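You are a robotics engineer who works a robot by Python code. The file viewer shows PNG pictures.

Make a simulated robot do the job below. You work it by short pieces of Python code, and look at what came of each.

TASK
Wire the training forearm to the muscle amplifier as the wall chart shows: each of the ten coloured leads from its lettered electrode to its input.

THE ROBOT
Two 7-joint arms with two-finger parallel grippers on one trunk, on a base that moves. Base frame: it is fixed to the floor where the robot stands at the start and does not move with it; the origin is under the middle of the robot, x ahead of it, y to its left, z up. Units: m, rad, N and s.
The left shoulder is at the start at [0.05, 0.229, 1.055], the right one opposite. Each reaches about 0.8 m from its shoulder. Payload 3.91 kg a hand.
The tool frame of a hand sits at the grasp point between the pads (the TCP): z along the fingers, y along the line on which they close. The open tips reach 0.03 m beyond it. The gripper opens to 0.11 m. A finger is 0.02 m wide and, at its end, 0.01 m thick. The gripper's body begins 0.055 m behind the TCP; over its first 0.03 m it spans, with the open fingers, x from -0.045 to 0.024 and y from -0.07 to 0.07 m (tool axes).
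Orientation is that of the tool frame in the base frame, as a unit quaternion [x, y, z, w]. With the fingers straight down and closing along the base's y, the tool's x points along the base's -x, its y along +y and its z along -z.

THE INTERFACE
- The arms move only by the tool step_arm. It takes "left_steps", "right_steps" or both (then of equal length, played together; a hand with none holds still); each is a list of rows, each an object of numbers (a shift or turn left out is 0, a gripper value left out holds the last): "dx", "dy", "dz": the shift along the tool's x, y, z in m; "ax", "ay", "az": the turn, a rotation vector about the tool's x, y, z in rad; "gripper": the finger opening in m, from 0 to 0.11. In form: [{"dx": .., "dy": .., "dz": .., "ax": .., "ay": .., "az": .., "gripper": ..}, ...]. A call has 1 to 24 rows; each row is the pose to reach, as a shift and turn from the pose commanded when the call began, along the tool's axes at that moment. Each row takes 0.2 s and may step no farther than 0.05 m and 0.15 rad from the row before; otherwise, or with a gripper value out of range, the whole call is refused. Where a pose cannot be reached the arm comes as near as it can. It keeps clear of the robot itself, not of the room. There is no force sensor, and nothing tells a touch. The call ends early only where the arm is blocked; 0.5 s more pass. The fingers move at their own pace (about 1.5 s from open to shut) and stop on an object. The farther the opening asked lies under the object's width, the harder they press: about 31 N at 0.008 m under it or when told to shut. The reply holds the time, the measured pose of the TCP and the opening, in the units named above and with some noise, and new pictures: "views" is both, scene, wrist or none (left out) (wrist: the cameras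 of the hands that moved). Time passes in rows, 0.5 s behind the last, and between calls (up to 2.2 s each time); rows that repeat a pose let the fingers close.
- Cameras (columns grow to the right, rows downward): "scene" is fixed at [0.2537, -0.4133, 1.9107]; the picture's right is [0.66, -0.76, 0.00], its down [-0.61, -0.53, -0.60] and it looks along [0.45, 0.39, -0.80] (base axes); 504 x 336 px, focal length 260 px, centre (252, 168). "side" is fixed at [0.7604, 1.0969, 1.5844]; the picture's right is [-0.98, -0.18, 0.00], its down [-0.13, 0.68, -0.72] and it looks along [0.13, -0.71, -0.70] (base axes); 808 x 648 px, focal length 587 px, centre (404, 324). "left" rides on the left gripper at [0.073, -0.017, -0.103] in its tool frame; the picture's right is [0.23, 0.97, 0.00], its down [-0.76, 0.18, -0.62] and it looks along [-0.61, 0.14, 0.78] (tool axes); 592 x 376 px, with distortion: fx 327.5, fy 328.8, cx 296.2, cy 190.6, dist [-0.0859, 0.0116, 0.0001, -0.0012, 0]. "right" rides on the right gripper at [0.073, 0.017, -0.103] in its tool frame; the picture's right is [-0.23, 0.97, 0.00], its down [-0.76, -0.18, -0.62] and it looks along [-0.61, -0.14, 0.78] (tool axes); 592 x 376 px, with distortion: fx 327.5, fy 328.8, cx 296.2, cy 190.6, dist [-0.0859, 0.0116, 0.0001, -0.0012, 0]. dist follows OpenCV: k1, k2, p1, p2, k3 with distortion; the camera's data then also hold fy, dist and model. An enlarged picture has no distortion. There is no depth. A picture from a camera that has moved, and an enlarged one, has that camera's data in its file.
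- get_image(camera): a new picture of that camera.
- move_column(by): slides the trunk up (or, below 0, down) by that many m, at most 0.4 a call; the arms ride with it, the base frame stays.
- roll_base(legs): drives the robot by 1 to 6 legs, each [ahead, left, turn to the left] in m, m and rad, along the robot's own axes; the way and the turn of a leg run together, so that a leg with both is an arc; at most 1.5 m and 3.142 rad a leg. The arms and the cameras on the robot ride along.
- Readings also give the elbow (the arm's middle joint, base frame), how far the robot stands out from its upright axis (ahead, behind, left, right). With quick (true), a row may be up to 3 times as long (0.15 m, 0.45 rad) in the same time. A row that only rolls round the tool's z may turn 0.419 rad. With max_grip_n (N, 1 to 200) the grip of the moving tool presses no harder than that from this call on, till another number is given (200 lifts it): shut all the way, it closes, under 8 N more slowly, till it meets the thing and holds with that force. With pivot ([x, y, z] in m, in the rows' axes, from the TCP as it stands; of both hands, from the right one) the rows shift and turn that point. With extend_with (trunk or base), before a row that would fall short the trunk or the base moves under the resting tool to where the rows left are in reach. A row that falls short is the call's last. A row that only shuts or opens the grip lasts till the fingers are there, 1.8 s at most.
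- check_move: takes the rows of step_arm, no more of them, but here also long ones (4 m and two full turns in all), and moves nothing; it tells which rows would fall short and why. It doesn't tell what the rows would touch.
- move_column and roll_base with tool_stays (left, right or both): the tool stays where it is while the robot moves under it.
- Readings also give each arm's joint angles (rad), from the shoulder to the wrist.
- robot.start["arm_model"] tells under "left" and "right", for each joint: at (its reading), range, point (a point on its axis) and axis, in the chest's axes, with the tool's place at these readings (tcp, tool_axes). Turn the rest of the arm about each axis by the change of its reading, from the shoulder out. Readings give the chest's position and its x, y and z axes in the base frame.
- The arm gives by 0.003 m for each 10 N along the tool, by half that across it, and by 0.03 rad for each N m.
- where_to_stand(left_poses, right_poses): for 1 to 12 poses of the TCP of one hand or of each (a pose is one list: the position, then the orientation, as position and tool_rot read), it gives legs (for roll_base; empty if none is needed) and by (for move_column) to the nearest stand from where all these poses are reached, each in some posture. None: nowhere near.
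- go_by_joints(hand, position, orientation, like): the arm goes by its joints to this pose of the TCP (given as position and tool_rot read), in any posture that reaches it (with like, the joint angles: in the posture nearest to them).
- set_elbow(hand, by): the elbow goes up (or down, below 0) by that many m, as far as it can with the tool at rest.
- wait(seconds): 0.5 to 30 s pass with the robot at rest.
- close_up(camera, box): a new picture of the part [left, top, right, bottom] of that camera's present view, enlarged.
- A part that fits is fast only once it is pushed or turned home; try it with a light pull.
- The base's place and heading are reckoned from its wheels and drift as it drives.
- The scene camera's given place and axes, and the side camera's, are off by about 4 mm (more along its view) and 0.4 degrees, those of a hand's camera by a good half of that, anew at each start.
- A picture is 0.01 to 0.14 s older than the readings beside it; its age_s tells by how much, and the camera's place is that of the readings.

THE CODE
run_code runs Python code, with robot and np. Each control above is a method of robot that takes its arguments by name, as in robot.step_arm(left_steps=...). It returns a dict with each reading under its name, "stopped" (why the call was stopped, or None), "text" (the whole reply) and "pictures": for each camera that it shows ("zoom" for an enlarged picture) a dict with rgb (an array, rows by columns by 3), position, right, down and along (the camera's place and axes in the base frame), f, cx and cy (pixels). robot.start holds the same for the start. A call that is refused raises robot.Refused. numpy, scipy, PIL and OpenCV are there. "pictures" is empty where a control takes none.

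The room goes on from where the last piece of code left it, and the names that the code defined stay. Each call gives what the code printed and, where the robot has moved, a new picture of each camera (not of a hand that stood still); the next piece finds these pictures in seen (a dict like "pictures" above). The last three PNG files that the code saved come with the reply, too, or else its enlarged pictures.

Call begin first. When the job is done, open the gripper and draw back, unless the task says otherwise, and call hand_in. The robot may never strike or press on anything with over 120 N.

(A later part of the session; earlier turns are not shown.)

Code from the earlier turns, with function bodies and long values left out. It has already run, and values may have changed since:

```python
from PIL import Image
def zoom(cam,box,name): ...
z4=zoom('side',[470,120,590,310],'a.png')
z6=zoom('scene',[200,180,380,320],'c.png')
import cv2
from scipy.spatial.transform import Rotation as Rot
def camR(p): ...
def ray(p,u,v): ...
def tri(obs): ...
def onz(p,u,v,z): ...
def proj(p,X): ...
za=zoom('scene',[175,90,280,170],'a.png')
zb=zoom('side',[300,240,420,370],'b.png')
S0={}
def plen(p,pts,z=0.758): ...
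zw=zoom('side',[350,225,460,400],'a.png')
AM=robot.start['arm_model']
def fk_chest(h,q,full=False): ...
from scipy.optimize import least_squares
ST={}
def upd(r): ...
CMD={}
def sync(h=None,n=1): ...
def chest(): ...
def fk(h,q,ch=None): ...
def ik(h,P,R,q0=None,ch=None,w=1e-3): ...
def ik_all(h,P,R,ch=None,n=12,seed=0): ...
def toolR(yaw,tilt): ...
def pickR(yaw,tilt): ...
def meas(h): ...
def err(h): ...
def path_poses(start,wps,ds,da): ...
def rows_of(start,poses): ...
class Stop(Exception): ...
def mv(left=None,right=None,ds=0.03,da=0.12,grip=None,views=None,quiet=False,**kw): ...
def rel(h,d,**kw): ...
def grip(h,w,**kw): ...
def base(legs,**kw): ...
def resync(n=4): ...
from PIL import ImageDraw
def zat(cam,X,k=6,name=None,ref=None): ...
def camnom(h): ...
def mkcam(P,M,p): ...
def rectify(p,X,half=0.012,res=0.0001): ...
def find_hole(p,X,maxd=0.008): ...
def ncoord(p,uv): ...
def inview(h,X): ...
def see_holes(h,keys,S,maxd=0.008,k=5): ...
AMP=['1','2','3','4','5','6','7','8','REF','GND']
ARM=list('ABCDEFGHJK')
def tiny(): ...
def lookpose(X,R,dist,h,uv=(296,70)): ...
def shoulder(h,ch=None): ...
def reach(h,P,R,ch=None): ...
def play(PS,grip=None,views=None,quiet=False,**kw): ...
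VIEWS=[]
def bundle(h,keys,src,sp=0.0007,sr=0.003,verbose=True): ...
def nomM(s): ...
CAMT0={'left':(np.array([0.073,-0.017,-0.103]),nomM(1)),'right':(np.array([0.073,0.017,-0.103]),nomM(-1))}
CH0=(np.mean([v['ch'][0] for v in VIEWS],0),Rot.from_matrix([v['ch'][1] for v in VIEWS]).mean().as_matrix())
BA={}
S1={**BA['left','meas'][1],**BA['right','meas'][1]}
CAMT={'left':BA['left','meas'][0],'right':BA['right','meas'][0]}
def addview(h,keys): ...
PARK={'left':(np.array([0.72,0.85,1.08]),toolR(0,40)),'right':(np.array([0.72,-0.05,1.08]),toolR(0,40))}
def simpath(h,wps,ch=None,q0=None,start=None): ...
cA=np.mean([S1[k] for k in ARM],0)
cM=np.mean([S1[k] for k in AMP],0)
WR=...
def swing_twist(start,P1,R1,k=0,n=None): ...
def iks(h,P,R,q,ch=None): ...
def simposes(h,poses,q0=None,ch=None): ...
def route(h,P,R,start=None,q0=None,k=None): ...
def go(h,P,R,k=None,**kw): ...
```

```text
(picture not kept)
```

```python
def snap(h,X,k=6,name=None):
    p=zat(h,X,k,name);return dict(p=p,h=h,cmd=CMD[h],meas=meas(h),q=list(ST[h+'_joint angles']),ch=chest())
SN=[snap('right',np.array([0.890,0.085,0.766]),6,'a.png')]
rel('right',[-0.05,0,0.08],quiet=True);go('right',*PARK['right'])
go('left',[0.85,0.6,1.05],toolR(0,30))
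for X,R,keys in[(cA,pickR(-55,45),ARM),(cM+[0,.03,0],toolR(-30,30),AMP),(cA,pickR(0,45),ARM),(cA,pickR(45,50),ARM)]:
    W=lookpose(X,R,0.28,'left')
    try:go('left',*W)
    except Stop as e:
        print(e)
        if 'reach' in str(e) or 'route' in str(e):continue
        raise
    upd(robot.wait(seconds=0.5));addview('left',keys)
```

```text
right [ 0.72 -0.05  1.08] err mm/mrad [1.1 1.4 1.2] [ 0.2  4.  -6.3] w 0.1102 q [ 2.1   1.87 -1.68  2.21  1.45 -1.32  0.35]
left [0.85 0.6  1.05] err mm/mrad [ 2.1  0.7 -0.5] [11.1 -2.2  5. ] w 0.1099 q [ 1.55  0.88 -1.33  2.    1.18 -1.56  1.09]
left [0.969  0.6437 0.974 ] err mm/mrad [ 0.6 -0.4 -0.9] [ 6.7  2.  -3.2] w 0.1099 q [ 1.18  0.84 -1.05  1.31  1.71 -1.07  2.48]
left 9 ['A', 'B', 'C', 'D', 'E', 'F', 'G', 'H', 'J']
left [0.951  0.322  0.9496] err mm/mrad [ 2.   2.1 -2.5] [ 3.3  1.1 -3.4] w 0.1099 q [ 1.49  0.05 -1.55  1.13  1.19 -1.11  0.62]
left 10 ['1', '2', '3', '4', '5', '6', '7', '8', 'REF', 'GND']
left [0.9198 0.5606 0.974 ] err mm/mrad [ 0.1  1.1 -1. ] [ 3.4 -0.5 -2.9] w 0.1099 q [ 1.94  0.63 -2.17  1.88  0.87 -0.96 -1.55]
left 10 ['A', 'B', 'C', 'D', 'E', 'F', 'G', 'H', 'J', 'K']
left [0.9388 0.4776 0.9644] err mm/mrad [ 1.1  0.7 -2. ] [ 2.7 -3.1  3.4] w 0.1099 q [ 1.75  0.04 -2.05  1.3   1.1  -1.59 -1.03]
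left 8 ['B', 'C', 'D', 'E', 'G', 'H', 'J', 'K']
at 98 s; pictures: scene, right, left, side, a.png
```

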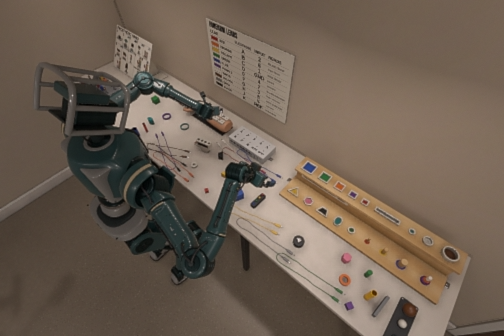

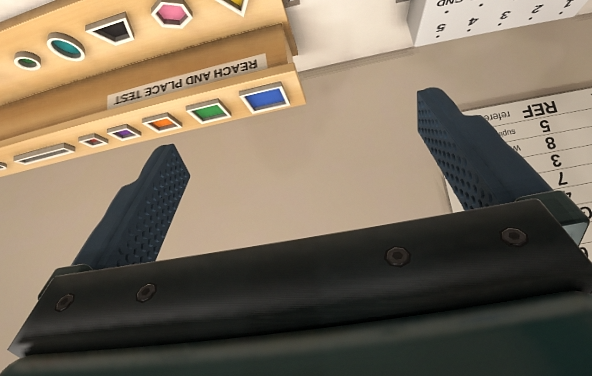

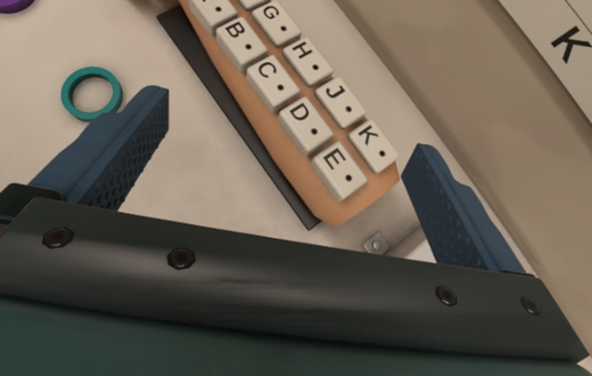

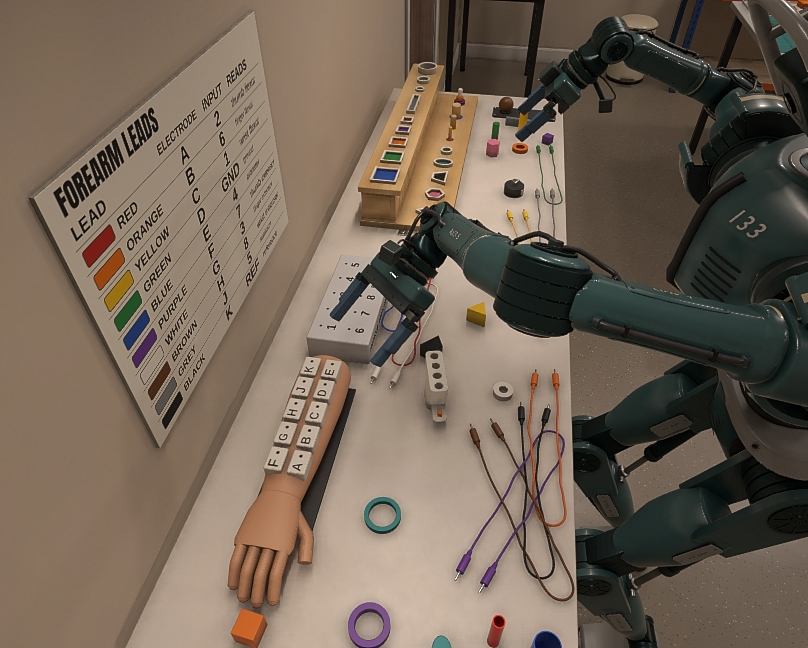

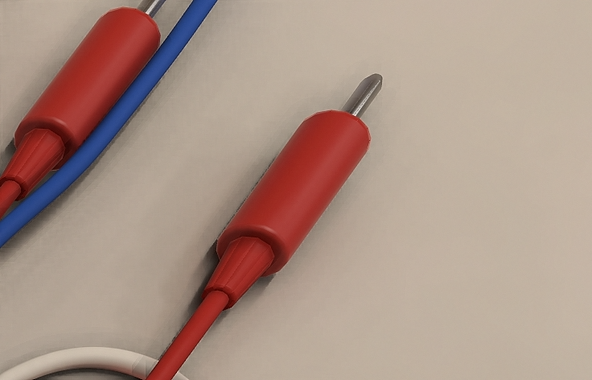

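```python
KEYS=AMP+ARM
CH0=(np.mean([v['ch'][0] for v in VIEWS],0),Rot.from_matrix([v['ch'][1] for v in VIEWS]).mean().as_matrix())
# joint zero offsets from measured TCP
DQ={}
for h in('left','right'):
    V=[v for v in VIEWS if v['h']==h]
    def f(x):
        res=[x/0.002]
        for v in V:
            P,R,_=fk(h,np.array(v['q'])+x,(np.r_[CH0[0][:2],v['ch'][0][2]],CH0[1]));res+=[(P-v['meas'][0])/0.0007,Rot.from_matrix(R@v['meas'][1].T).as_rotvec()/0.0012]
        return np.concatenate(res)
    s=least_squares(f,np.zeros(7),x_scale=0.001);DQ[h]=s.x;print(h,(s.x*1000).round(1),np.sqrt((s.fun[7:].reshape(-1,6)**2).mean(0)),np.sqrt((f(np.zeros(7))[7:].reshape(-1,6)**2).mean(0)))
def fused(v):
    h=v['h'];P,R,_=fk(h,np.array(v['q'])+DQ[h],(np.r_[CH0[0][:2],v['ch'][0][2]],CH0[1]));Pm,Rm=v['meas']
    w=np.array([0.15,0.3,0.5])
    return P+(Pm-P)*w,Rot.from_rotvec(0.4*Rot.from_matrix(Rm@R.T).as_rotvec()).as_matrix()@R
PS_=[fused(v) for v in VIEWS]
def f(x):
    S=x[12:72].reshape(-1,3);D=x[72:].reshape(-1,6);res=[x[0:3]/.003,x[3:6]/.006,x[6:9]/.003,x[9:12]/.006]
    for v,(P,R),d in zip(VIEWS,PS_,D):
        o=0 if v['h']=='left' else 6;t0,M0=CAMT0[v['h']];t=t0+x[o:o+3];M=M0@Rot.from_rotvec(x[o+3:o+6]).as_matrix()
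        R=Rot.from_rotvec(d[3:]).as_matrix()@R;C=P+d[:3]+R@t
        c=(S[[KEYS.index(k) for k in v['obs']]]-C)@(R@M);res.append(((c[:,:2]/c[:,2:]-np.array(list(v['obs'].values())))/0.0001).ravel())
    return np.concatenate(res+[(D[:,:3]/0.0004).ravel(),(D[:,3:]/0.001).ravel()])
s=least_squares(f,np.r_[np.zeros(12),np.array([S1[k] for k in KEYS]).ravel(),np.zeros(6*len(VIEWS))],loss='soft_l1',x_scale=0.001);x=s.x
D=x[72:].reshape(-1,6);print((x[:12]*1000).round(1),np.sqrt((D**2).mean(0))*1000,np.sqrt(np.mean(s.fun[12:-D.size]**2)))
S=dict(zip(KEYS,x[12:72].reshape(-1,3)))
for k in KEYS:print(k,S[k])
for h,o in(('left',0),('right',6)):CAMT[h]=(CAMT0[h][0]+x[o:o+3],CAMT0[h][1]@Rot.from_rotvec(x[o+3:o+6]).as_matrix())
for h in('left','right'):
    E=np.array([np.r_[P+d[:3]-v['cmd'][0],Rot.from_matrix(Rot.from_rotvec(d[3:]).as_matrix()@R@v['cmd'][1].T).as_rotvec()] for v,(P,R),d in zip(VIEWS,PS_,D) if v['h']==h])*1000
    print(h,'true-cmd',E.mean(0).round(2),E.std(0).round(2))
```

```text
left [ 1.5  0.2 -1.9  0.2  1.4  0.9  0.6] [1.2781 0.8928 1.1412 0.7339 1.3777 0.8321] [1.2872 1.0388 1.1453 0.7541 1.5351 0.8924]
right [ 0.3 -0.5 -0.2 -0.1  0.1  0.4  0.4] [0.7026 1.0013 0.7603 0.7605 1.0166 0.7547] [0.7118 1.0679 0.7907 0.7843 1.0804 0.8207]
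[-3.1  1.   2.4  4.   2.7 -1.5 -1.   0.8  0.8 -0.9 -0.1  1.4] [0.1574 0.263  0.2571 0.542  0.4801 0.8695] 0.33966830036701673
1 [1.0644 0.3452 0.8149]
2 [1.0644 0.2972 0.8149]
3 [1.0643 0.2492 0.8149]
4 [1.0643 0.2012 0.8149]
5 [1.0642 0.1532 0.8149]
6 [1.0094 0.3453 0.8149]
7 [1.0094 0.2973 0.8149]
8 [1.0093 0.2493 0.8149]
REF [1.0093 0.2013 0.8148]
GND [1.0093 0.1533 0.8148]
A [1.0063 0.6437 0.8392]
B [1.0063 0.5988 0.8423]
C [1.0063 0.5539 0.8451]
D [1.0062 0.509  0.8472]
E [1.0062 0.4641 0.8479]
F [1.0423 0.6437 0.8393]
G [1.0422 0.5988 0.8424]
H [1.0422 0.5539 0.8452]
J [1.0421 0.509  0.8473]
K [1.0421 0.4641 0.848 ]
left true-cmd [ 1.41  0.61 -0.74  4.5  -0.97  0.09] [0.56 0.4  0.56 2.28 1.43 2.59]
right true-cmd [-0.7  -0.07 -0.18 -1.    0.41 -1.36] [0.5  0.42 0.46 2.34 1.45 1.96]
at 98 s; pictures: none, as the robot has not moved
```

```python
def state(h): return dict(h=h,cmd=CMD[h],meas=meas(h),q=list(ST[h+'_joint angles']),ch=chest())
WOFF=[np.zeros(3),np.eye(3)]   # odometry frame -> map frame
def est(h):
    P,R=fused(state(h));return WOFF[1]@P+WOFF[0],WOFF[1]@R
def camof(h,T,p=None):
    P,R=T;t,M=CAMT[h]
    if p is None:p=dict(f=327.5,fy=328.8,cx=296.2,cy=190.6,dist=np.array([-0.0859,0.0116,0.0001,-0.0012,0]))
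    else:p=dict(p);p['cx']-=0.5;p['cy']-=0.5
    return mkcam(P+R@t,R@M,p)
def camnom(h): return camof(h,est(h))
def shot(h,X,k=6,name=None): 
    p=camof(h,est(h),zat(h,np.array(X,float),k,name));p['T']=est(h);p['h']=h;return p
rel('left',[-0.05,0.05,0.08],quiet=True);go('left',*PARK['left'])
pA=camof('right',fused(SN[0]),SN[0]['p'])
X=np.array([0.890,0.085,0.766])
go('right',[0.8,0.05,1.0],toolR(0,20))
go('right',*lookpose(X,toolR(0,15),0.24,'right'));upd(robot.wait(seconds=0.5));pB=shot('right',X,6,'a.png')
go('right',*lookpose(X,toolR(0,-15),0.24,'right'));upd(robot.wait(seconds=0.5));pC=shot('right',X,6,'b.png')
```

```text
left [0.72 0.85 1.08] err mm/mrad [ 1.  -0.5 -0.1] [ 5.1  0.2 -2.4] w 0.1099 q [ 2.14  1.9  -1.71  2.23  1.44 -1.34  0.35]
right [0.8  0.05 1.  ] err mm/mrad [-1.2 -0.1 -0.3] [-0.9  5.3 -6.3] w 0.1102 q [ 1.89  1.31 -1.82  2.01  1.44 -1.33  0.71]
right [0.8555 0.0844 0.8866] err mm/mrad [-2.  -0.2 -0.4] [ 0.8  0.9 -6. ] w 0.1102 q [ 1.69  1.03 -1.96  1.75  1.39 -1.09  0.77]
right [0.9204 0.0844 0.8877] err mm/mrad [-1.8 -1.  -0.4] [ 2.   1.1 -0.3] w 0.1102 q [ 1.55  0.5  -1.86  0.75  1.84 -1.6   0.22]
at 111 s; pictures: scene, right, left, side, a.png, b.png
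```

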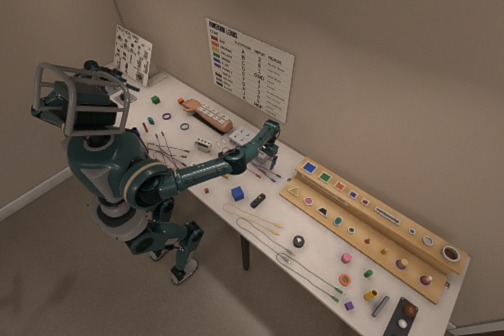

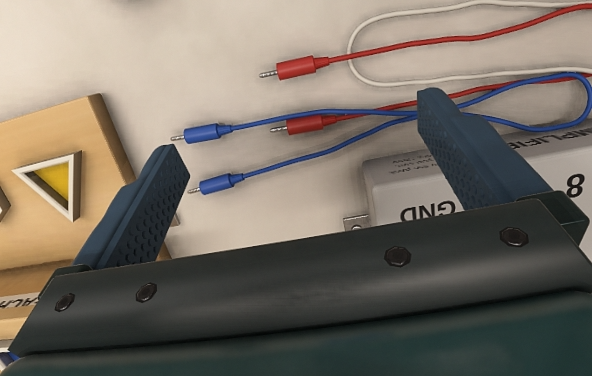

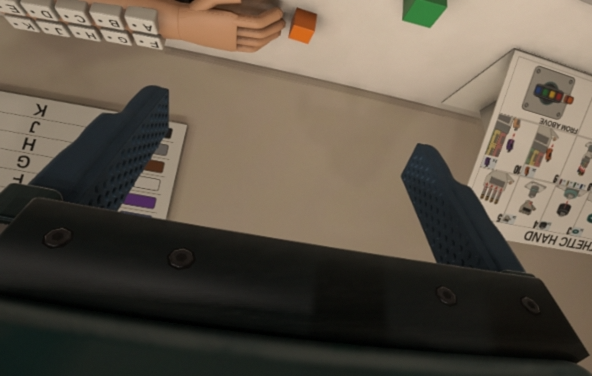

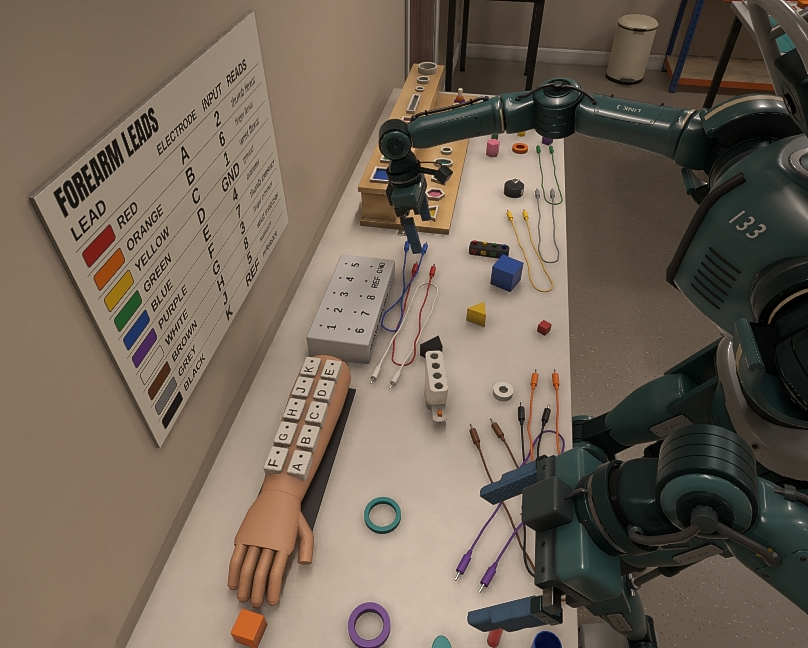

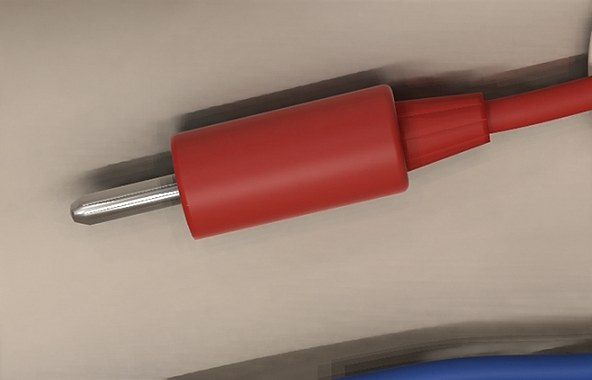

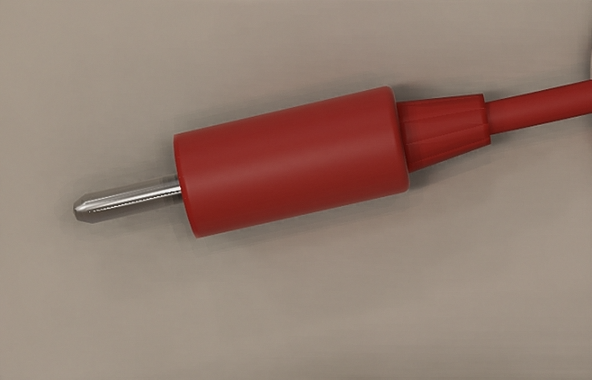

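```python
tip,e=tri([(pB,71,211),(pC,73,209),(pA,379,75)]);print(tip,e)
fr,e=tri([(pB,183,187),(pC,185,185)]);print(fr,e)
rr,e=tri([(pB,400,138),(pC,401,139)]);print(rr,e)
sr,e=tri([(pB,487,117),(pC,488,118),(pA,216,299)]);print(sr,e)
dep=(camR(pB).T@(fr-pB['position']))[2]
print([np.linalg.norm(x[:2]-tip[:2]) for x in(fr,rr,sr)],dep/pB['f'])
def body_mask(p):
    a=p['rgb'].astype(float);return (a[...,0]>1.9*a[...,1])
for p in(pB,pC):
    m=body_mask(p);ax=(sr-tip)/np.linalg.norm(sr-tip)
    for s_ in(0.018,0.025,0.035,0.049,0.056):
        C=tip+ax*s_;d=C-p['position'];n=np.cross(ax,d);n/=np.linalg.norm(n)
        ts=np.arange(-0.009,0.009,0.00005);v=[m[int(round(uv[1])),int(round(uv[0]))] for uv in[proj(p,C+n*t) for t in ts]]
        print(s_,round(sum(v)*0.05,2),end='; ')
    print()
tiny()
```

```text
[0.8861 0.0586 0.7654] [0.0002, 0.0001, 0.0003]
[0.8864 0.0723 0.7651] [0.0, 0.0]
[0.8871 0.0983 0.7649] [0.0, 0.0]
[0.8871 0.1086 0.7648] [0.0001, 0.0, 0.0]
[np.float64(0.01376780162733105), np.float64(0.0397367984825634), np.float64(0.05001377262630454)] 0.00011785242669162148
0.018 11.65; 0.025 11.55; 0.035 11.55; 0.049 5.6; 0.056 3.6; 
0.018 11.65; 0.025 11.6; 0.035 11.6; 0.049 5.6; 0.056 3.5;
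at 111 s; pictures: t.png
```

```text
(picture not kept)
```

```python
from scipy.ndimage import map_coordinates
from scipy.optimize import minimize
ZT=0.7593;ZP=0.7652
def projN(p,X):
    c=(X-p['position'])@camR(p);return np.stack([p['cx']+p['f']*c[...,0]/c[...,2],p['cy']+p['f']*c[...,1]/c[...,2]],-1)
# outline samples: (s along the pin from the body's front face, radius, angle or None)
def outline(O,a,C,parts='pbfrs'):
    "returns 3D points and 3D outward normals of the silhouette as seen from C"
    v=O-C;v/=np.linalg.norm(v);n=np.cross(a,v);n/=np.linalg.norm(n);m=np.cross(n,a) # m: away from the camera
    P=[];N=[]
    def side(ss,rs):
        for s_,r_ in zip(ss,rs):
            for g in(1,-1):P.append(O+a*s_+g*r_*n);N.append(g*n)
    def rim(s_,r_,sg):
        far=1 if (a@v)*sg<0 else -1
        for t in np.linspace(-1.1,1.1,12):
            if abs(np.sin(t))*r_<(0.0025 if sg>0 else 0.0044):continue
            P.append(O+a*s_+r_*(np.sin(t)*n+np.cos(t)*m*far));N.append(a*sg)
    if 'p' in parts:
        side(np.linspace(0.003,0.0115,8),[0.00195]*8)
        for t in np.linspace(-0.0007,0.0007,4):P.append(O+a*0.0139+n*t);N.append(a)
    if 'b' in parts:side(np.linspace(-0.025,-0.001,14),[0.00585]*14)
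    if 'B' in parts:side(np.linspace(-0.010,-0.001,10),[0.00585]*10)
    if 'f' in parts:rim(0,0.0055,1)
    if 'r' in parts:rim(-0.026,0.0055,-1)
    if 's' in parts:side(np.linspace(-0.0285,-0.035,5),np.linspace(0.0039,0.00285,5))
    return np.array(P),np.array(N)
def grads(p,sig):
    a=np.log(cv2.GaussianBlur(p['rgb'].astype(np.float32),(0,0),sig)+25)
    return cv2.Sobel(a,cv2.CV_32F,1,0)/8*sig,cv2.Sobel(a,cv2.CV_32F,0,1)/8*sig
def escore(p,G,P,N,cap=0.04):
    uv=projN(p,P);d=projN(p,P+N*1e-4)-uv;d/=np.linalg.norm(d,axis=-1,keepdims=True)
    sh=uv.shape[:-1];mx=uv[...,0].reshape(-1,sh[-1]).astype(np.float32);my=uv[...,1].reshape(-1,sh[-1]).astype(np.float32)
    gx,gy=[cv2.remap(g,mx,my,cv2.INTER_LINEAR).reshape(*sh,3) for g in G]
    e=np.linalg.norm(gx*d[...,:1]+gy*d[...,1:],axis=-1)
    return np.log1p(e/cap).mean(-1)
def hdir(yaw,pitch=0):
    y,p_=np.radians([yaw,pitch]);return np.array([np.cos(y)*np.cos(p_),np.sin(y)*np.cos(p_),np.sin(p_)])
def fit_table(p,Xc,yaw,rng=0.012,dy=20,z=None):
    "Xc: guess of the body's centre. returns front-face centre, heading, score"
    z=z or ZP;Xc=np.r_[Xc[:2],z];G=grads(p,3.0);g=np.arange(-rng,rng+1e-9,0.0006);off=np.array([[i,j,0] for i in g for j in g]);best=(-1,)
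    for y in np.arange(yaw-dy,yaw+dy+.1,2.5):
        a=hdir(y);P,N=outline(Xc+a*0.013,a,p['position']);sc_=escore(p,G,P[None]+off[:,None],N[None],0.02);i=sc_.argmax()
        if sc_[i]>best[0]:best=(sc_[i],Xc+off[i],y)
    x=np.r_[best[1][:2]*1000,best[2]]
    for sig in(2.0,1.2):
        G=grads(p,sig)
        def f(x):
            a=hdir(x[2]);return -escore(p,G,*outline(np.r_[x[:2]/1000,z]+a*0.013,a,p['position']),0.02)
        s=minimize(f,x,method='Nelder-Mead',options=dict(initial_simplex=np.r_[[x],x+np.diag([.3,.3,1.5])],xatol=0.01,fatol=1e-4));x=s.x
    return np.r_[x[:2]/1000,z]+hdir(x[2])*0.013,x[2],-s.fun
def overlay(p,items,name=None,marks=(),sc=1):
    im=Image.fromarray(p['rgb'])
    if sc!=1:im=im.resize((int(im.width*sc),int(im.height*sc)),Image.BICUBIC)
    d=ImageDraw.Draw(im)
    for O,a,*parts in items:
        for u,v in (projN(p,outline(O,a,p['position'],*parts)[0])+.5)*sc:d.ellipse([u-1.2,v-1.2,u+.8,v+.8],fill=(0,255,255))
    for X in marks:
        u,v=(projN(p,np.array(X))+.5)*sc;d.line([u-5,v,u+5,v],fill=(0,255,0));d.line([u,v-5,u,v+5],fill=(0,255,0))
    if name:im.save(name)
    return im
for p in(pA,pB,pC):print(fit_table(p,np.array([0.89,0.085]),-85))
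O,y,_=fit_table(pA,np.array([0.89,0.085]),-85);overlay(pA,[(O,hdir(y))],'a.png')
rel('right',[-0.03,0,0.07],quiet=True)
X=np.array([0.925,0.403,ZP]);go('right',*lookpose(X,toolR(-90,0)@np.eye(3),0.27,'right'));upd(robot.wait(seconds=0.5))
p=shot('right',X,4)
w1=fit_table(p,np.array([0.947,0.40]),80);w2=fit_table(p,np.array([0.909,0.406]),80);print(w1,w2)
overlay(p,[(w[0],hdir(w[1])) for w in(w1,w2)],'b.png');
```

```text
(array([0.8866, 0.0721, 0.7652]), np.float64(-90.49970967308037), np.float64(2.209233553866181))
(array([0.8862, 0.0724, 0.7652]), np.float64(-90.89644627385428), np.float64(2.371852094557822))
(array([0.8865, 0.0724, 0.7652]), np.float64(-90.97380707559753), np.float64(2.1723169814641063))
right [0.9265 0.4144 0.9191] err mm/mrad [-0.3  0.4  1.2] [-4.2  4.2 -0. ] w 0.1102 q [ 1.63 -0.1  -1.92  0.74  1.87 -1.39  2.36]
(array([0.9488, 0.4139, 0.7652]), np.float64(82.45676012798177), np.float64(1.6162764396430205)) (array([0.9116, 0.417 , 0.7652]), np.float64(75.99924732708945), np.float64(1.6226425750585105))
at 116 s; pictures: scene, right, side, a.png, b.png
```

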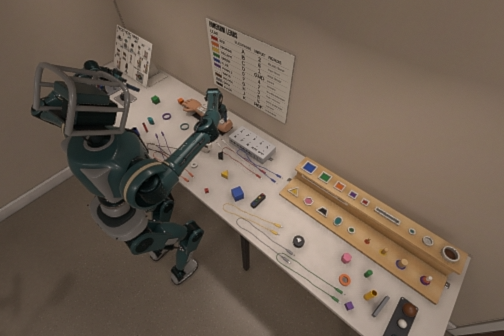

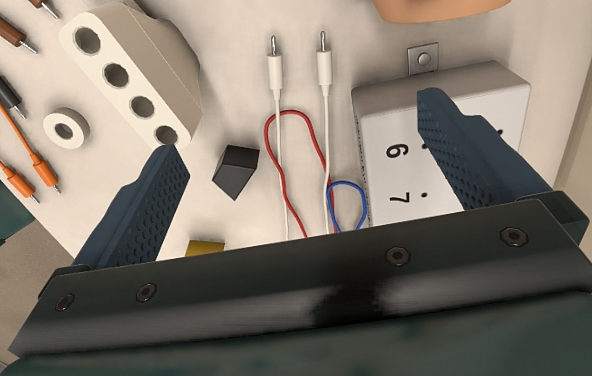

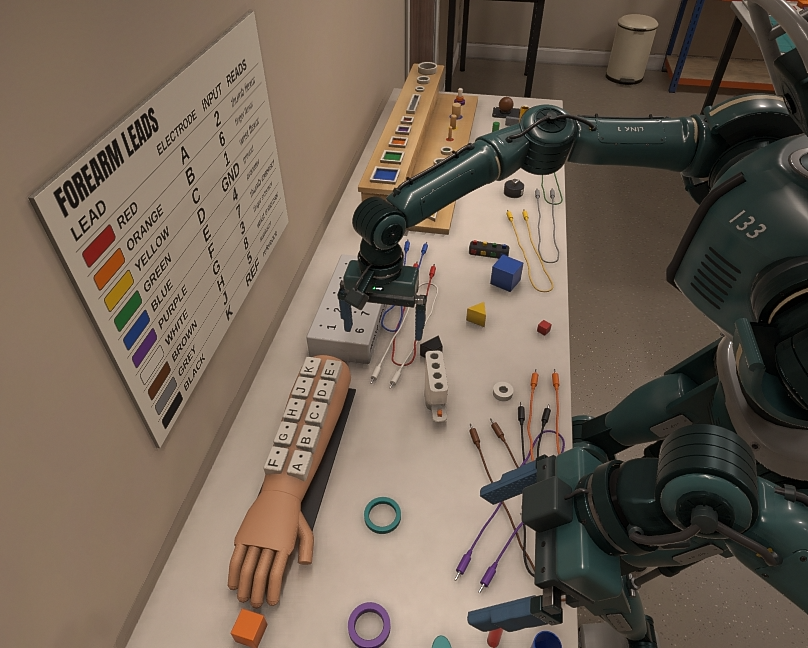

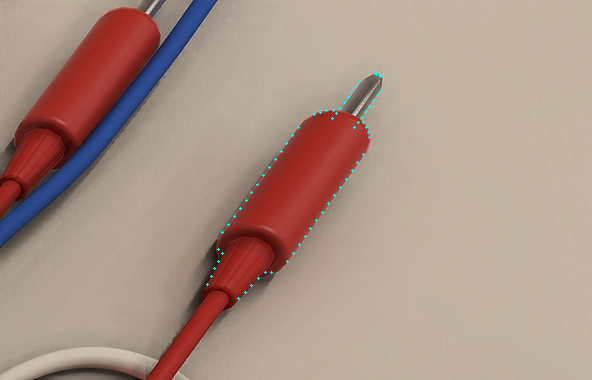

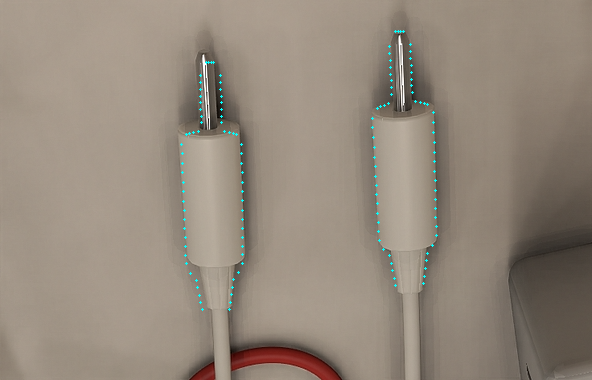

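```python
def escore(p,G,P,N,cap=0.02):
    uv=projN(p,P);d=projN(p,P+N*1e-4)-uv;d/=np.linalg.norm(d,axis=-1,keepdims=True)
    sh=uv.shape[:-1];mx=uv[...,0].reshape(-1,sh[-1]).astype(np.float32);my=uv[...,1].reshape(-1,sh[-1]).astype(np.float32)
    gx,gy=[cv2.remap(g,mx,my,cv2.INTER_LINEAR).reshape(*sh,3) for g in G]
    e=np.linalg.norm(gx*d[...,:1]+gy*d[...,1:],axis=-1)
    return (e/(e+2*cap)).mean(-1)
w1=fit_table(p,np.array([0.947,0.40]),80);w2=fit_table(p,np.array([0.909,0.406]),80);print(w1,w2)
overlay(p,[(w[0],hdir(w[1])) for w in(w1,w2)],'b.png')
pw=camof('right',est('right'))
print(tri([(zw,513,485),(za,174,224),(pw,165,134)]),tri([(zw,528,596),(za,132,207),(pw,86,41)]))
print('amp corners',[onz(zb,*uv,0.811) for uv in[(137,484),(445,521),(578,101),(312,72)]])
print('blk',[onz(pw,*uv,0.785) for uv in[(228,146),(259,151),(212,178),(235,199)]])
print('white base',[onz(pw,*uv,0.77) for uv in[(190,60),(198,118),(165,20)]])
print('cube',tri([(z4,325,490),(z6,125,28)]),'puck',tri([(z4,354,208),(z6,273,145)]))
```

```text
(array([0.9488, 0.4138, 0.7652]), np.float64(82.45516569848337), np.float64(0.65213499976043)) (array([0.9116, 0.417 , 0.7652]), np.float64(76.10654705746968), np.float64(0.6308042024345626))
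(array([0.8352, 0.405 , 0.8322]), [0.002, 0.0028, 0.001]) (array([0.8186, 0.4704, 0.8323]), [0.0019, 0.0019, 0.0004])
amp corners [array([1.0787, 0.3805, 0.811 ]), array([0.9621, 0.378 , 0.811 ]), array([0.9629, 0.1248, 0.811 ]), array([1.0799, 0.1262, 0.811 ])]
blk [array([0.8565, 0.3614, 0.785 ]), array([0.8804, 0.3507, 0.785 ]), array([0.8306, 0.3332, 0.785 ]), array([0.8426, 0.305 , 0.785 ])]
white base [array([0.8488, 0.4318, 0.77  ]), array([0.8356, 0.3852, 0.77  ]), array([0.8427, 0.4628, 0.77  ])]
cube (array([0.7226, 0.0862, 0.8036]), [0.0053, 0.0053]) puck (array([ 0.7225, -0.2869,  0.7873]), [0.0042, 0.0042])
at 116 s; pictures: b.png
```

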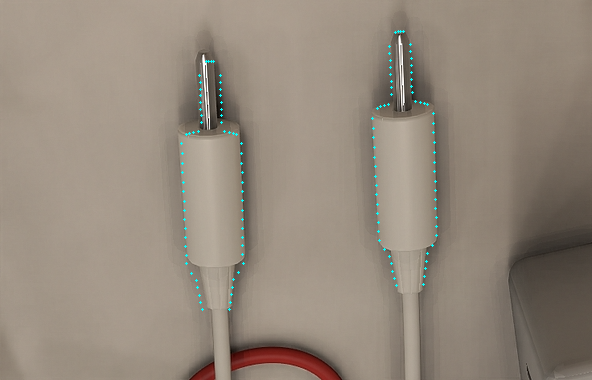

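```python
def rebase(h,dP,dR,at):
    Rr=Rot.from_rotvec(dR).as_matrix();P,R=CMD[h];CMD[h]=(Rr@(P-at)+at+dP,Rr@R)
rebase('left',np.array([1.41,.61,-.74])/1e3,np.array([4.5,-.97,.09])/1e3,np.array([0.96,0.55,0.97]))
rebase('right',np.array([-.7,-.07,-.18])/1e3,np.array([-1.,.41,-1.36])/1e3,np.array([0.97,0.27,0.95]))
OBS={'amp':(0.963,1.085,0.122,0.382,0.816),'arm':(0.975,1.075,0.42,0.70,0.849),'armbase':(0.955,1.09,0.44,0.72,0.77),'hand':(0.955,1.09,0.70,0.84,0.82),'white':(0.803,0.852,0.385,0.495,0.838),'lever':(0.795,0.83,0.49,0.525,0.80),
'blk':(0.828,0.882,0.303,0.362,0.792),'ytri':(0.755,0.80,0.195,0.245,0.795),'cube':(0.69,0.76,0.055,0.13,0.81),'remote':(0.725,0.815,-0.035,0.015,0.79),'tape':(0.692,0.728,0.388,0.424,0.773),'redc':(0.628,0.656,0.212,0.24,0.78),
'ring':(0.848,0.902,0.65,0.705,0.771),'pring':(0.832,0.885,0.805,0.86,0.771),'puck':(0.70,0.755,-0.31,-0.255,0.80),'tray':(0.865,1.13,-0.9,-0.06,0.80),'tray2':(0.98,1.13,-0.9,-0.06,0.87),'rtube':(0.68,0.705,0.805,0.835,0.815),'btube':(0.61,0.65,0.795,0.84,0.815),
'oring':(0.69,0.74,-0.54,-0.49,0.775),'pcube':(0.62,0.66,-0.61,-0.57,0.785),'wall':(1.165,1.5,-2,2,2.0)}
def boxpts(x0,x1,y0,y1,z0,z1,st=0.008):
    g=[np.linspace(a,b,max(2,int(np.ceil((b-a)/st))+1)) for a,b in((x0,x1),(y0,y1),(z0,z1))]
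    P=np.stack(np.meshgrid(*g),-1).reshape(-1,3);return P[(P[:,0]==x0)|(P[:,0]==x1)|(P[:,1]==y0)|(P[:,1]==y1)|(P[:,2]==z0)|(P[:,2]==z1)]
def handpts(h,w):
    cy=-0.017 if h=='left' else 0.017
    D={'tip':np.r_[boxpts(-.01,.01,w/2,w/2+.01,0,.03),boxpts(-.01,.01,-w/2-.01,-w/2,0,.03)],
       'fing':np.r_[boxpts(-.013,.013,w/2,w/2+.016,-.055,0),boxpts(-.013,.013,-w/2-.016,-w/2,-.055,0)],
       'rail':boxpts(-.026,.024,-.07,.07,-.085,-.055),'body':boxpts(-.047,.03,-.05,.05,-.13,-.055,.012),'wrist':boxpts(-.05,.05,-.05,.05,-.24,-.13,.02),'cam':boxpts(.058,.102,cy-.022,cy+.022,-.135,-.092,.012)}
    return D
def clear(h,poses,w=0.026,lim=0.012):
    D=handpts(h,w);out={}
    for P,R in poses:
        for part,pts in D.items():
            X=pts@R.T+P
            if part!='tip':
                d=X[:,2].min()-ZT
                if d<lim:out[part,'table']=min(out.get((part,'table'),9),d)
            if X[:,2].min()>0.89 and X[:,0].max()<1.15:continue
            for n,(x0,x1,y0,y1,z1) in OBS.items():
                e=np.stack([np.maximum(x0-X[:,0],X[:,0]-x1),np.maximum(y0-X[:,1],X[:,1]-y1),X[:,2]-z1],1)
                d=(np.linalg.norm(np.maximum(e,0),axis=1)+np.minimum(e.max(1),0)).min()
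                if d<lim:out[part,n]=min(out.get((part,n),9),d)
    return {k:round(float(v)*1000,1) for k,v in out.items()}
def pickpose(O,yaw,th=50,sc=-0.0155,zc=0.0):
    R=pickR(yaw,th);C=np.r_[(O+hdir(yaw)*sc)[:2],ZT+zc];return C-R@[-0.01,0,0.03],R
def toppose(O,yaw,flip=False,sc=-0.013,zc=0.001,th=0):
    R=toolR(yaw,th) if not flip else pickR(yaw,th);C=np.r_[(O+hdir(yaw)*sc)[:2],ZT+zc+0.01*abs(np.sin(np.radians(th)))];return C-R@[0,0,0.03],R
def up(T,dz,d=(0,0)): return (T[0]+np.array([d[0],d[1],dz]),T[1])
Ow2=np.array([0.9112,0.4185,ZP]);Ow1=w1[0]
for O,y in((Ow2,79),(Ow2,70),(Ow1,82.5)):print(clear('right',[pickpose(O,y)]),clear('left',[toppose(O,y,True)]),reach('left',*toppose(O,y,True)))
print(clear('left',[pickpose(np.array([0.92,0.60,ZP]),0)]))
rel('right',[-0.03,-0.03,0.08],quiet=True);go('right',*PARK['right'])
T=toppose(Ow2,79,True);go('left',[0.82,0.55,1.0],T[1],grip={'left':0.026});go('left',*up(T,0.07));upd(robot.wait(seconds=0.5))
p=shot('left',Ow2-hdir(79)*0.01,5);w2=fit_table(p,Ow2-hdir(79)*0.013,79,0.003,8);print(w2);overlay(p,[(w2[0],hdir(w2[1]))],'a.png');
```

```text
{('fing', 'blk'): 3.1, ('rail', 'amp'): -1.3, ('rail', 'white'): 11.0, ('rail', 'blk'): 9.7, ('body', 'blk'): -6.4} {('rail', 'arm'): 2.6, ('rail', 'white'): 7.3, ('body', 'arm'): 11.5, ('body', 'white'): 7.8} 0.579934261002328
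{('fing', 'blk'): 4.5, ('rail', 'white'): 2.0, ('rail', 'blk'): 9.7, ('body', 'white'): 6.7, ('body', 'blk'): -6.4} {('rail', 'white'): 7.3, ('body', 'arm'): 11.3, ('body', 'white'): 7.3} 0.5780010458900486
{('tip', 'amp'): -4.1, ('fing', 'amp'): -9.6, ('rail', 'amp'): -14.3, ('rail', 'blk'): 9.7, ('body', 'amp'): -22.0, ('body', 'blk'): 2.5} {('tip', 'amp'): 6.0, ('fing', 'amp'): 2.3, ('fing', 'arm'): 9.9, ('rail', 'arm'): -0.7, ('body', 'arm'): -3.7} 0.6155737868960337
{('rail', 'lever'): 5.3}
right [ 0.72 -0.05  1.08] err mm/mrad [ 0.  -0.8  0.1] [-2.6  2.1  1.2] w 0.1102 q [ 2.34  1.89 -1.87  2.2   1.41 -1.39  0.32]
left [0.82 0.55 1.  ] err mm/mrad [-0.2 -1.  -0.2] [ 0.3  2.8 -3.4] w 0.0258 q [ 1.84  0.64 -1.79  1.72  1.78 -1.49 -0.71]
left [0.9087 0.4057 0.8603] err mm/mrad [-2.1 -0.6 -0. ] [ 0.3  2.8 -2.1] w 0.0258 q [ 1.5   0.04 -1.82  0.93  1.66 -1.33 -0.87]
(array([0.9122, 0.4193, 0.7652]), np.float64(78.09741102370438), np.float64(0.6471213042704174))
at 127 s; pictures: scene, right, left, side, a.png
```

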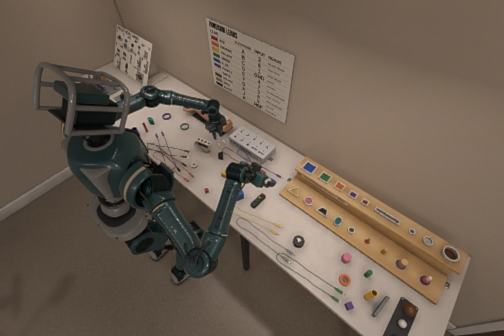

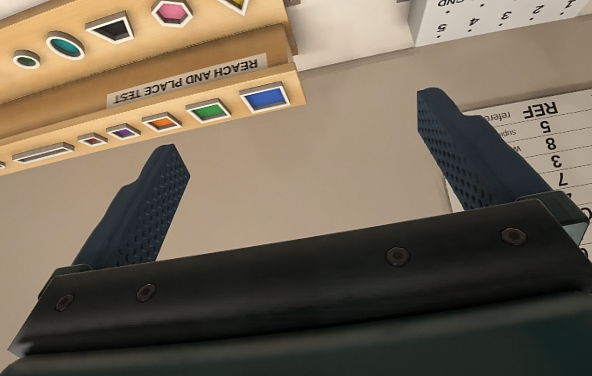

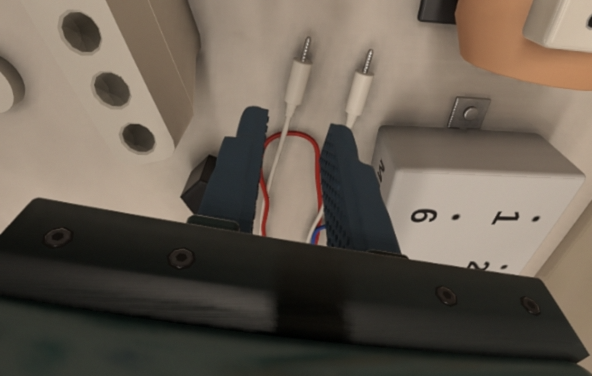

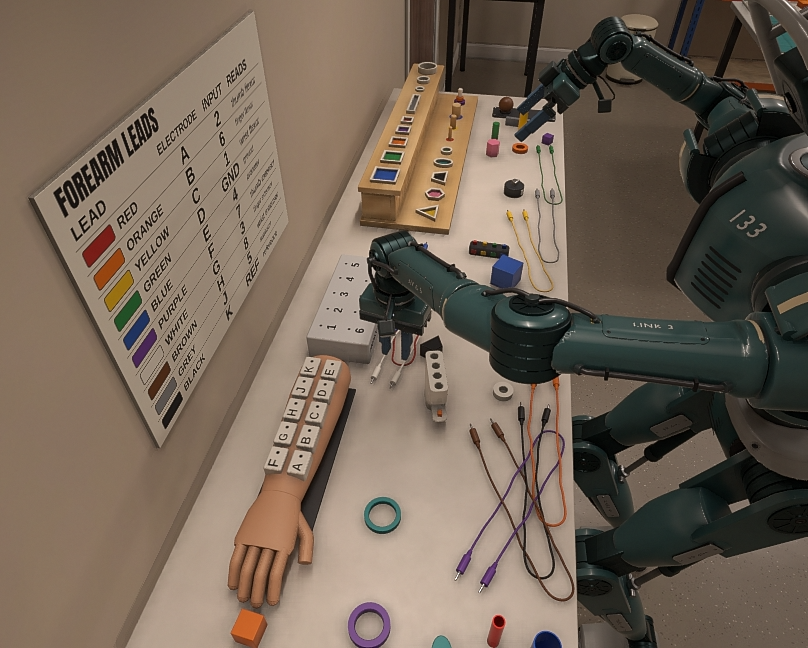

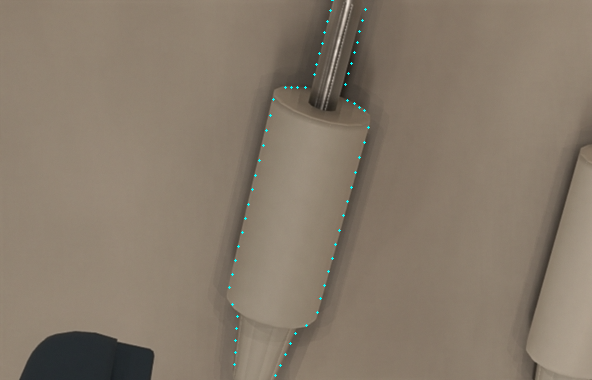

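```python
def corrected(h,T):
    "command that should put the estimated pose at T, given the present offset"
    P,R=est(h);Pc,Rc=CMD[h];return T[0]-(P-Pc),T[1]
T=toppose(w2[0],w2[1],True,zc=0.0015)
mv(left=up(T,0.02),ds=0.02);print(est('left')[0]-CMD['left'][0])
mv(left=corrected('left',T),ds=0.007);print(est('left')[0]-T[0])
grip('left',0.0);print(est('left')[0]-T[0])
shot('left',w2[0],4,'a.png')
rel('left',[0,0,0.025],ds=0.01);shot('left',w2[0]+[0,0,0.025],4,'b.png');
```

```text
left [0.9095 0.4065 0.8108] err mm/mrad [-0.1  0.6 -0.8] [-1.3  1.6  8. ] w 0.0258 q [ 1.42 -0.   -1.87  0.84  1.66 -1.25 -0.92]
[-0.0004 -0.0001 -0.0003]
left [0.9099 0.4066 0.7911] err mm/mrad [-0.5 -0.4 -1.6] [ 1.6  1.3 -2. ] w 0.0258 q [ 1.38 -0.02 -1.87  0.79  1.64 -1.23 -0.95]
[-0.0004  0.0001 -0.0005]
left [0.9099 0.4066 0.7911] err mm/mrad [-0.5 -0.4 -1.7] [ 1.6  1.3 -2. ] w 0.0106 q [ 1.38 -0.02 -1.87  0.79  1.64 -1.23 -0.95]
[-0.0004  0.0001 -0.0006]
left [0.9099 0.4066 0.8161] err mm/mrad [-0.5 -0.1 -1.3] [ 1.6  1.3 -2. ] w 0.0106 q [ 1.42  0.01 -1.85  0.86  1.64 -1.26 -0.92]
at 131 s; pictures: scene, left, side, a.png, b.png
```

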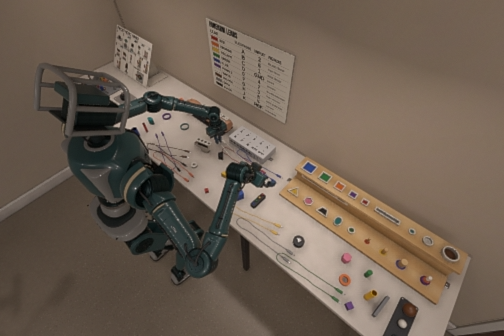

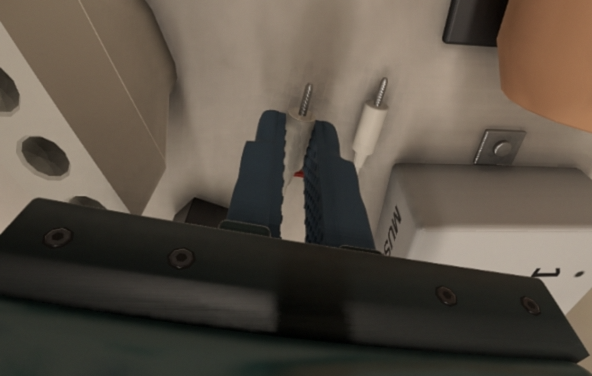

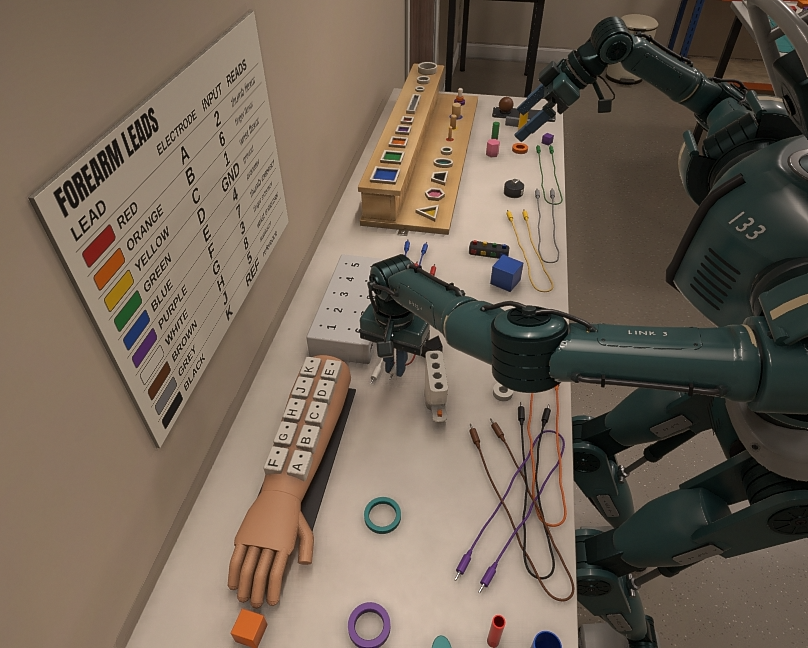

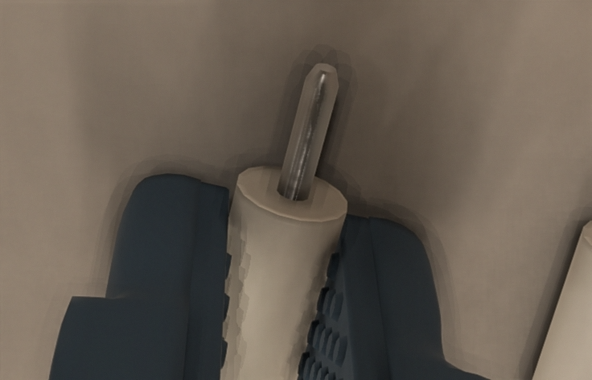

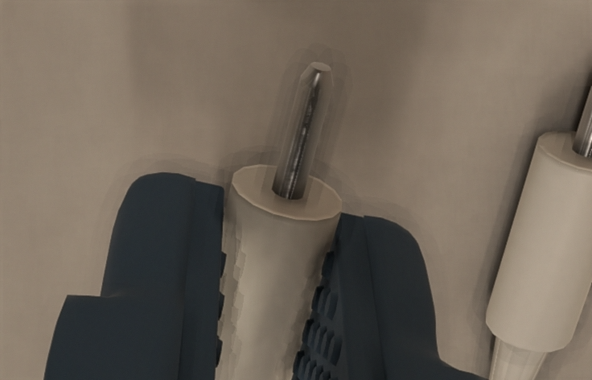

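```python
rel('left',[0,0,0.01],quiet=True)
T1=toppose(np.array([0.915,0.54,ZP]),79,True);T2=toppose(np.array([0.925,0.615,ZP]),10,True,zc=0.0015)
ps=path_poses(CMD['left'],[up(T1,0.035),up(T2,0.035),up(T2,0.004)],0.015,0.1);print(clear('left',ps,0.012),simposes('left',ps))
play({'left':ps})
zoom('side',[330,230,480,520],'a.png');
```

```text
{} (array([ 1.1877,  0.5214, -1.431 ,  1.127 ,  1.2932, -1.3808, -2.3504]), np.float64(0.500991581451769), np.float64(0.00012830133851572298))
left [0.9122 0.6127 0.7948] err mm/mrad [-1.1 -0.3 -0.1] [-2.  -0.2  1.7] w 0.0106 q [ 1.43  0.52 -1.88  1.15  1.61 -1.18 -2.31]
at 137 s; pictures: scene, left, side, a.png
```

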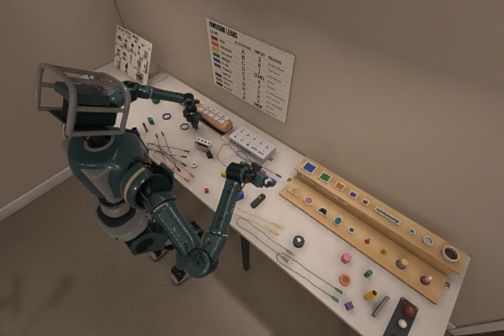

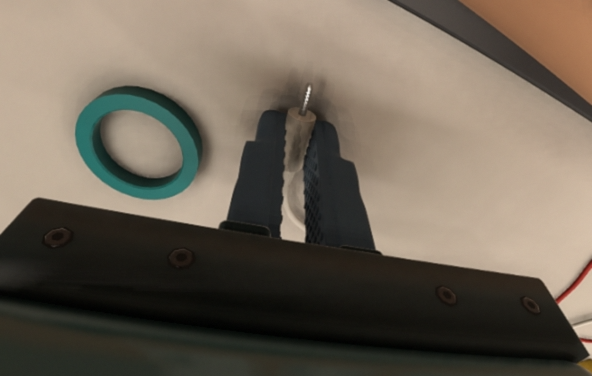

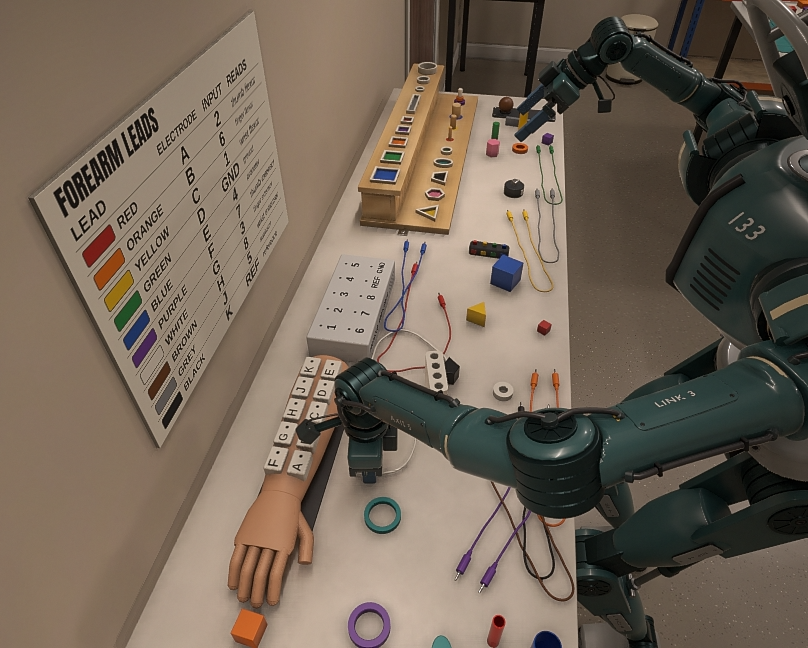

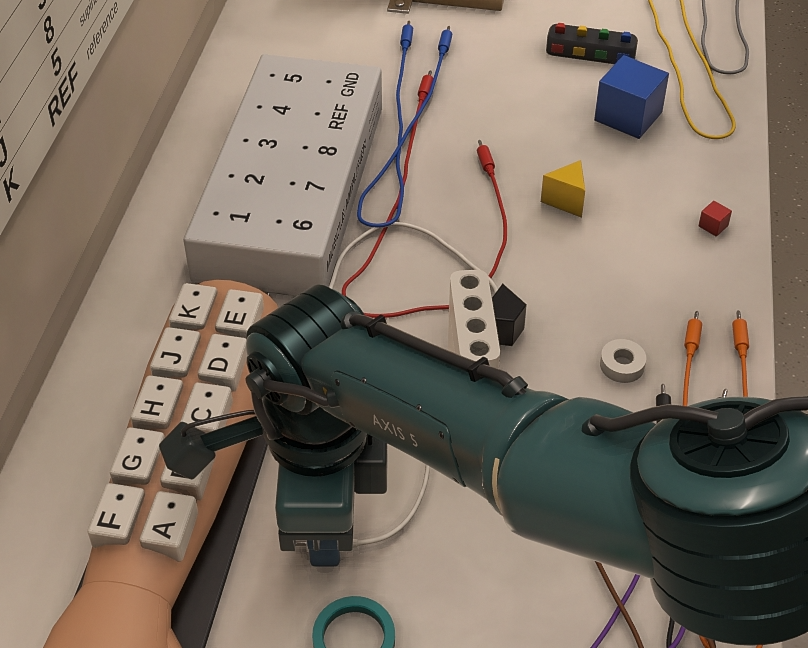

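```python
mv(left=corrected('left',T2),ds=0.005,quiet=True)
grip('left',0.024)
shot('left',np.array([0.915,0.613,ZP]),3,'b.png')
rel('left',[0,0,0.06],ds=0.015,quiet=True)
mv(left=(np.array([0.86,0.80,1.0]),None))
zoom('side',[330,230,480,520],'a.png');
```

```text
left [0.9131 0.6121 0.7903] err mm/mrad [ 0.1 -0.8  0.6] [-2.  -0.2  1.7] w 0.0237 q [ 1.42  0.51 -1.88  1.13  1.61 -1.17 -2.32]
left [0.86 0.8  1.  ] err mm/mrad [-1.5  0.4  0.4] [-2.  -0.2  1.7] w 0.0237 q [ 1.82  1.05 -1.8   1.42  1.7  -1.57 -2.6 ]
at 142 s; pictures: scene, left, side, b.png, a.png
```

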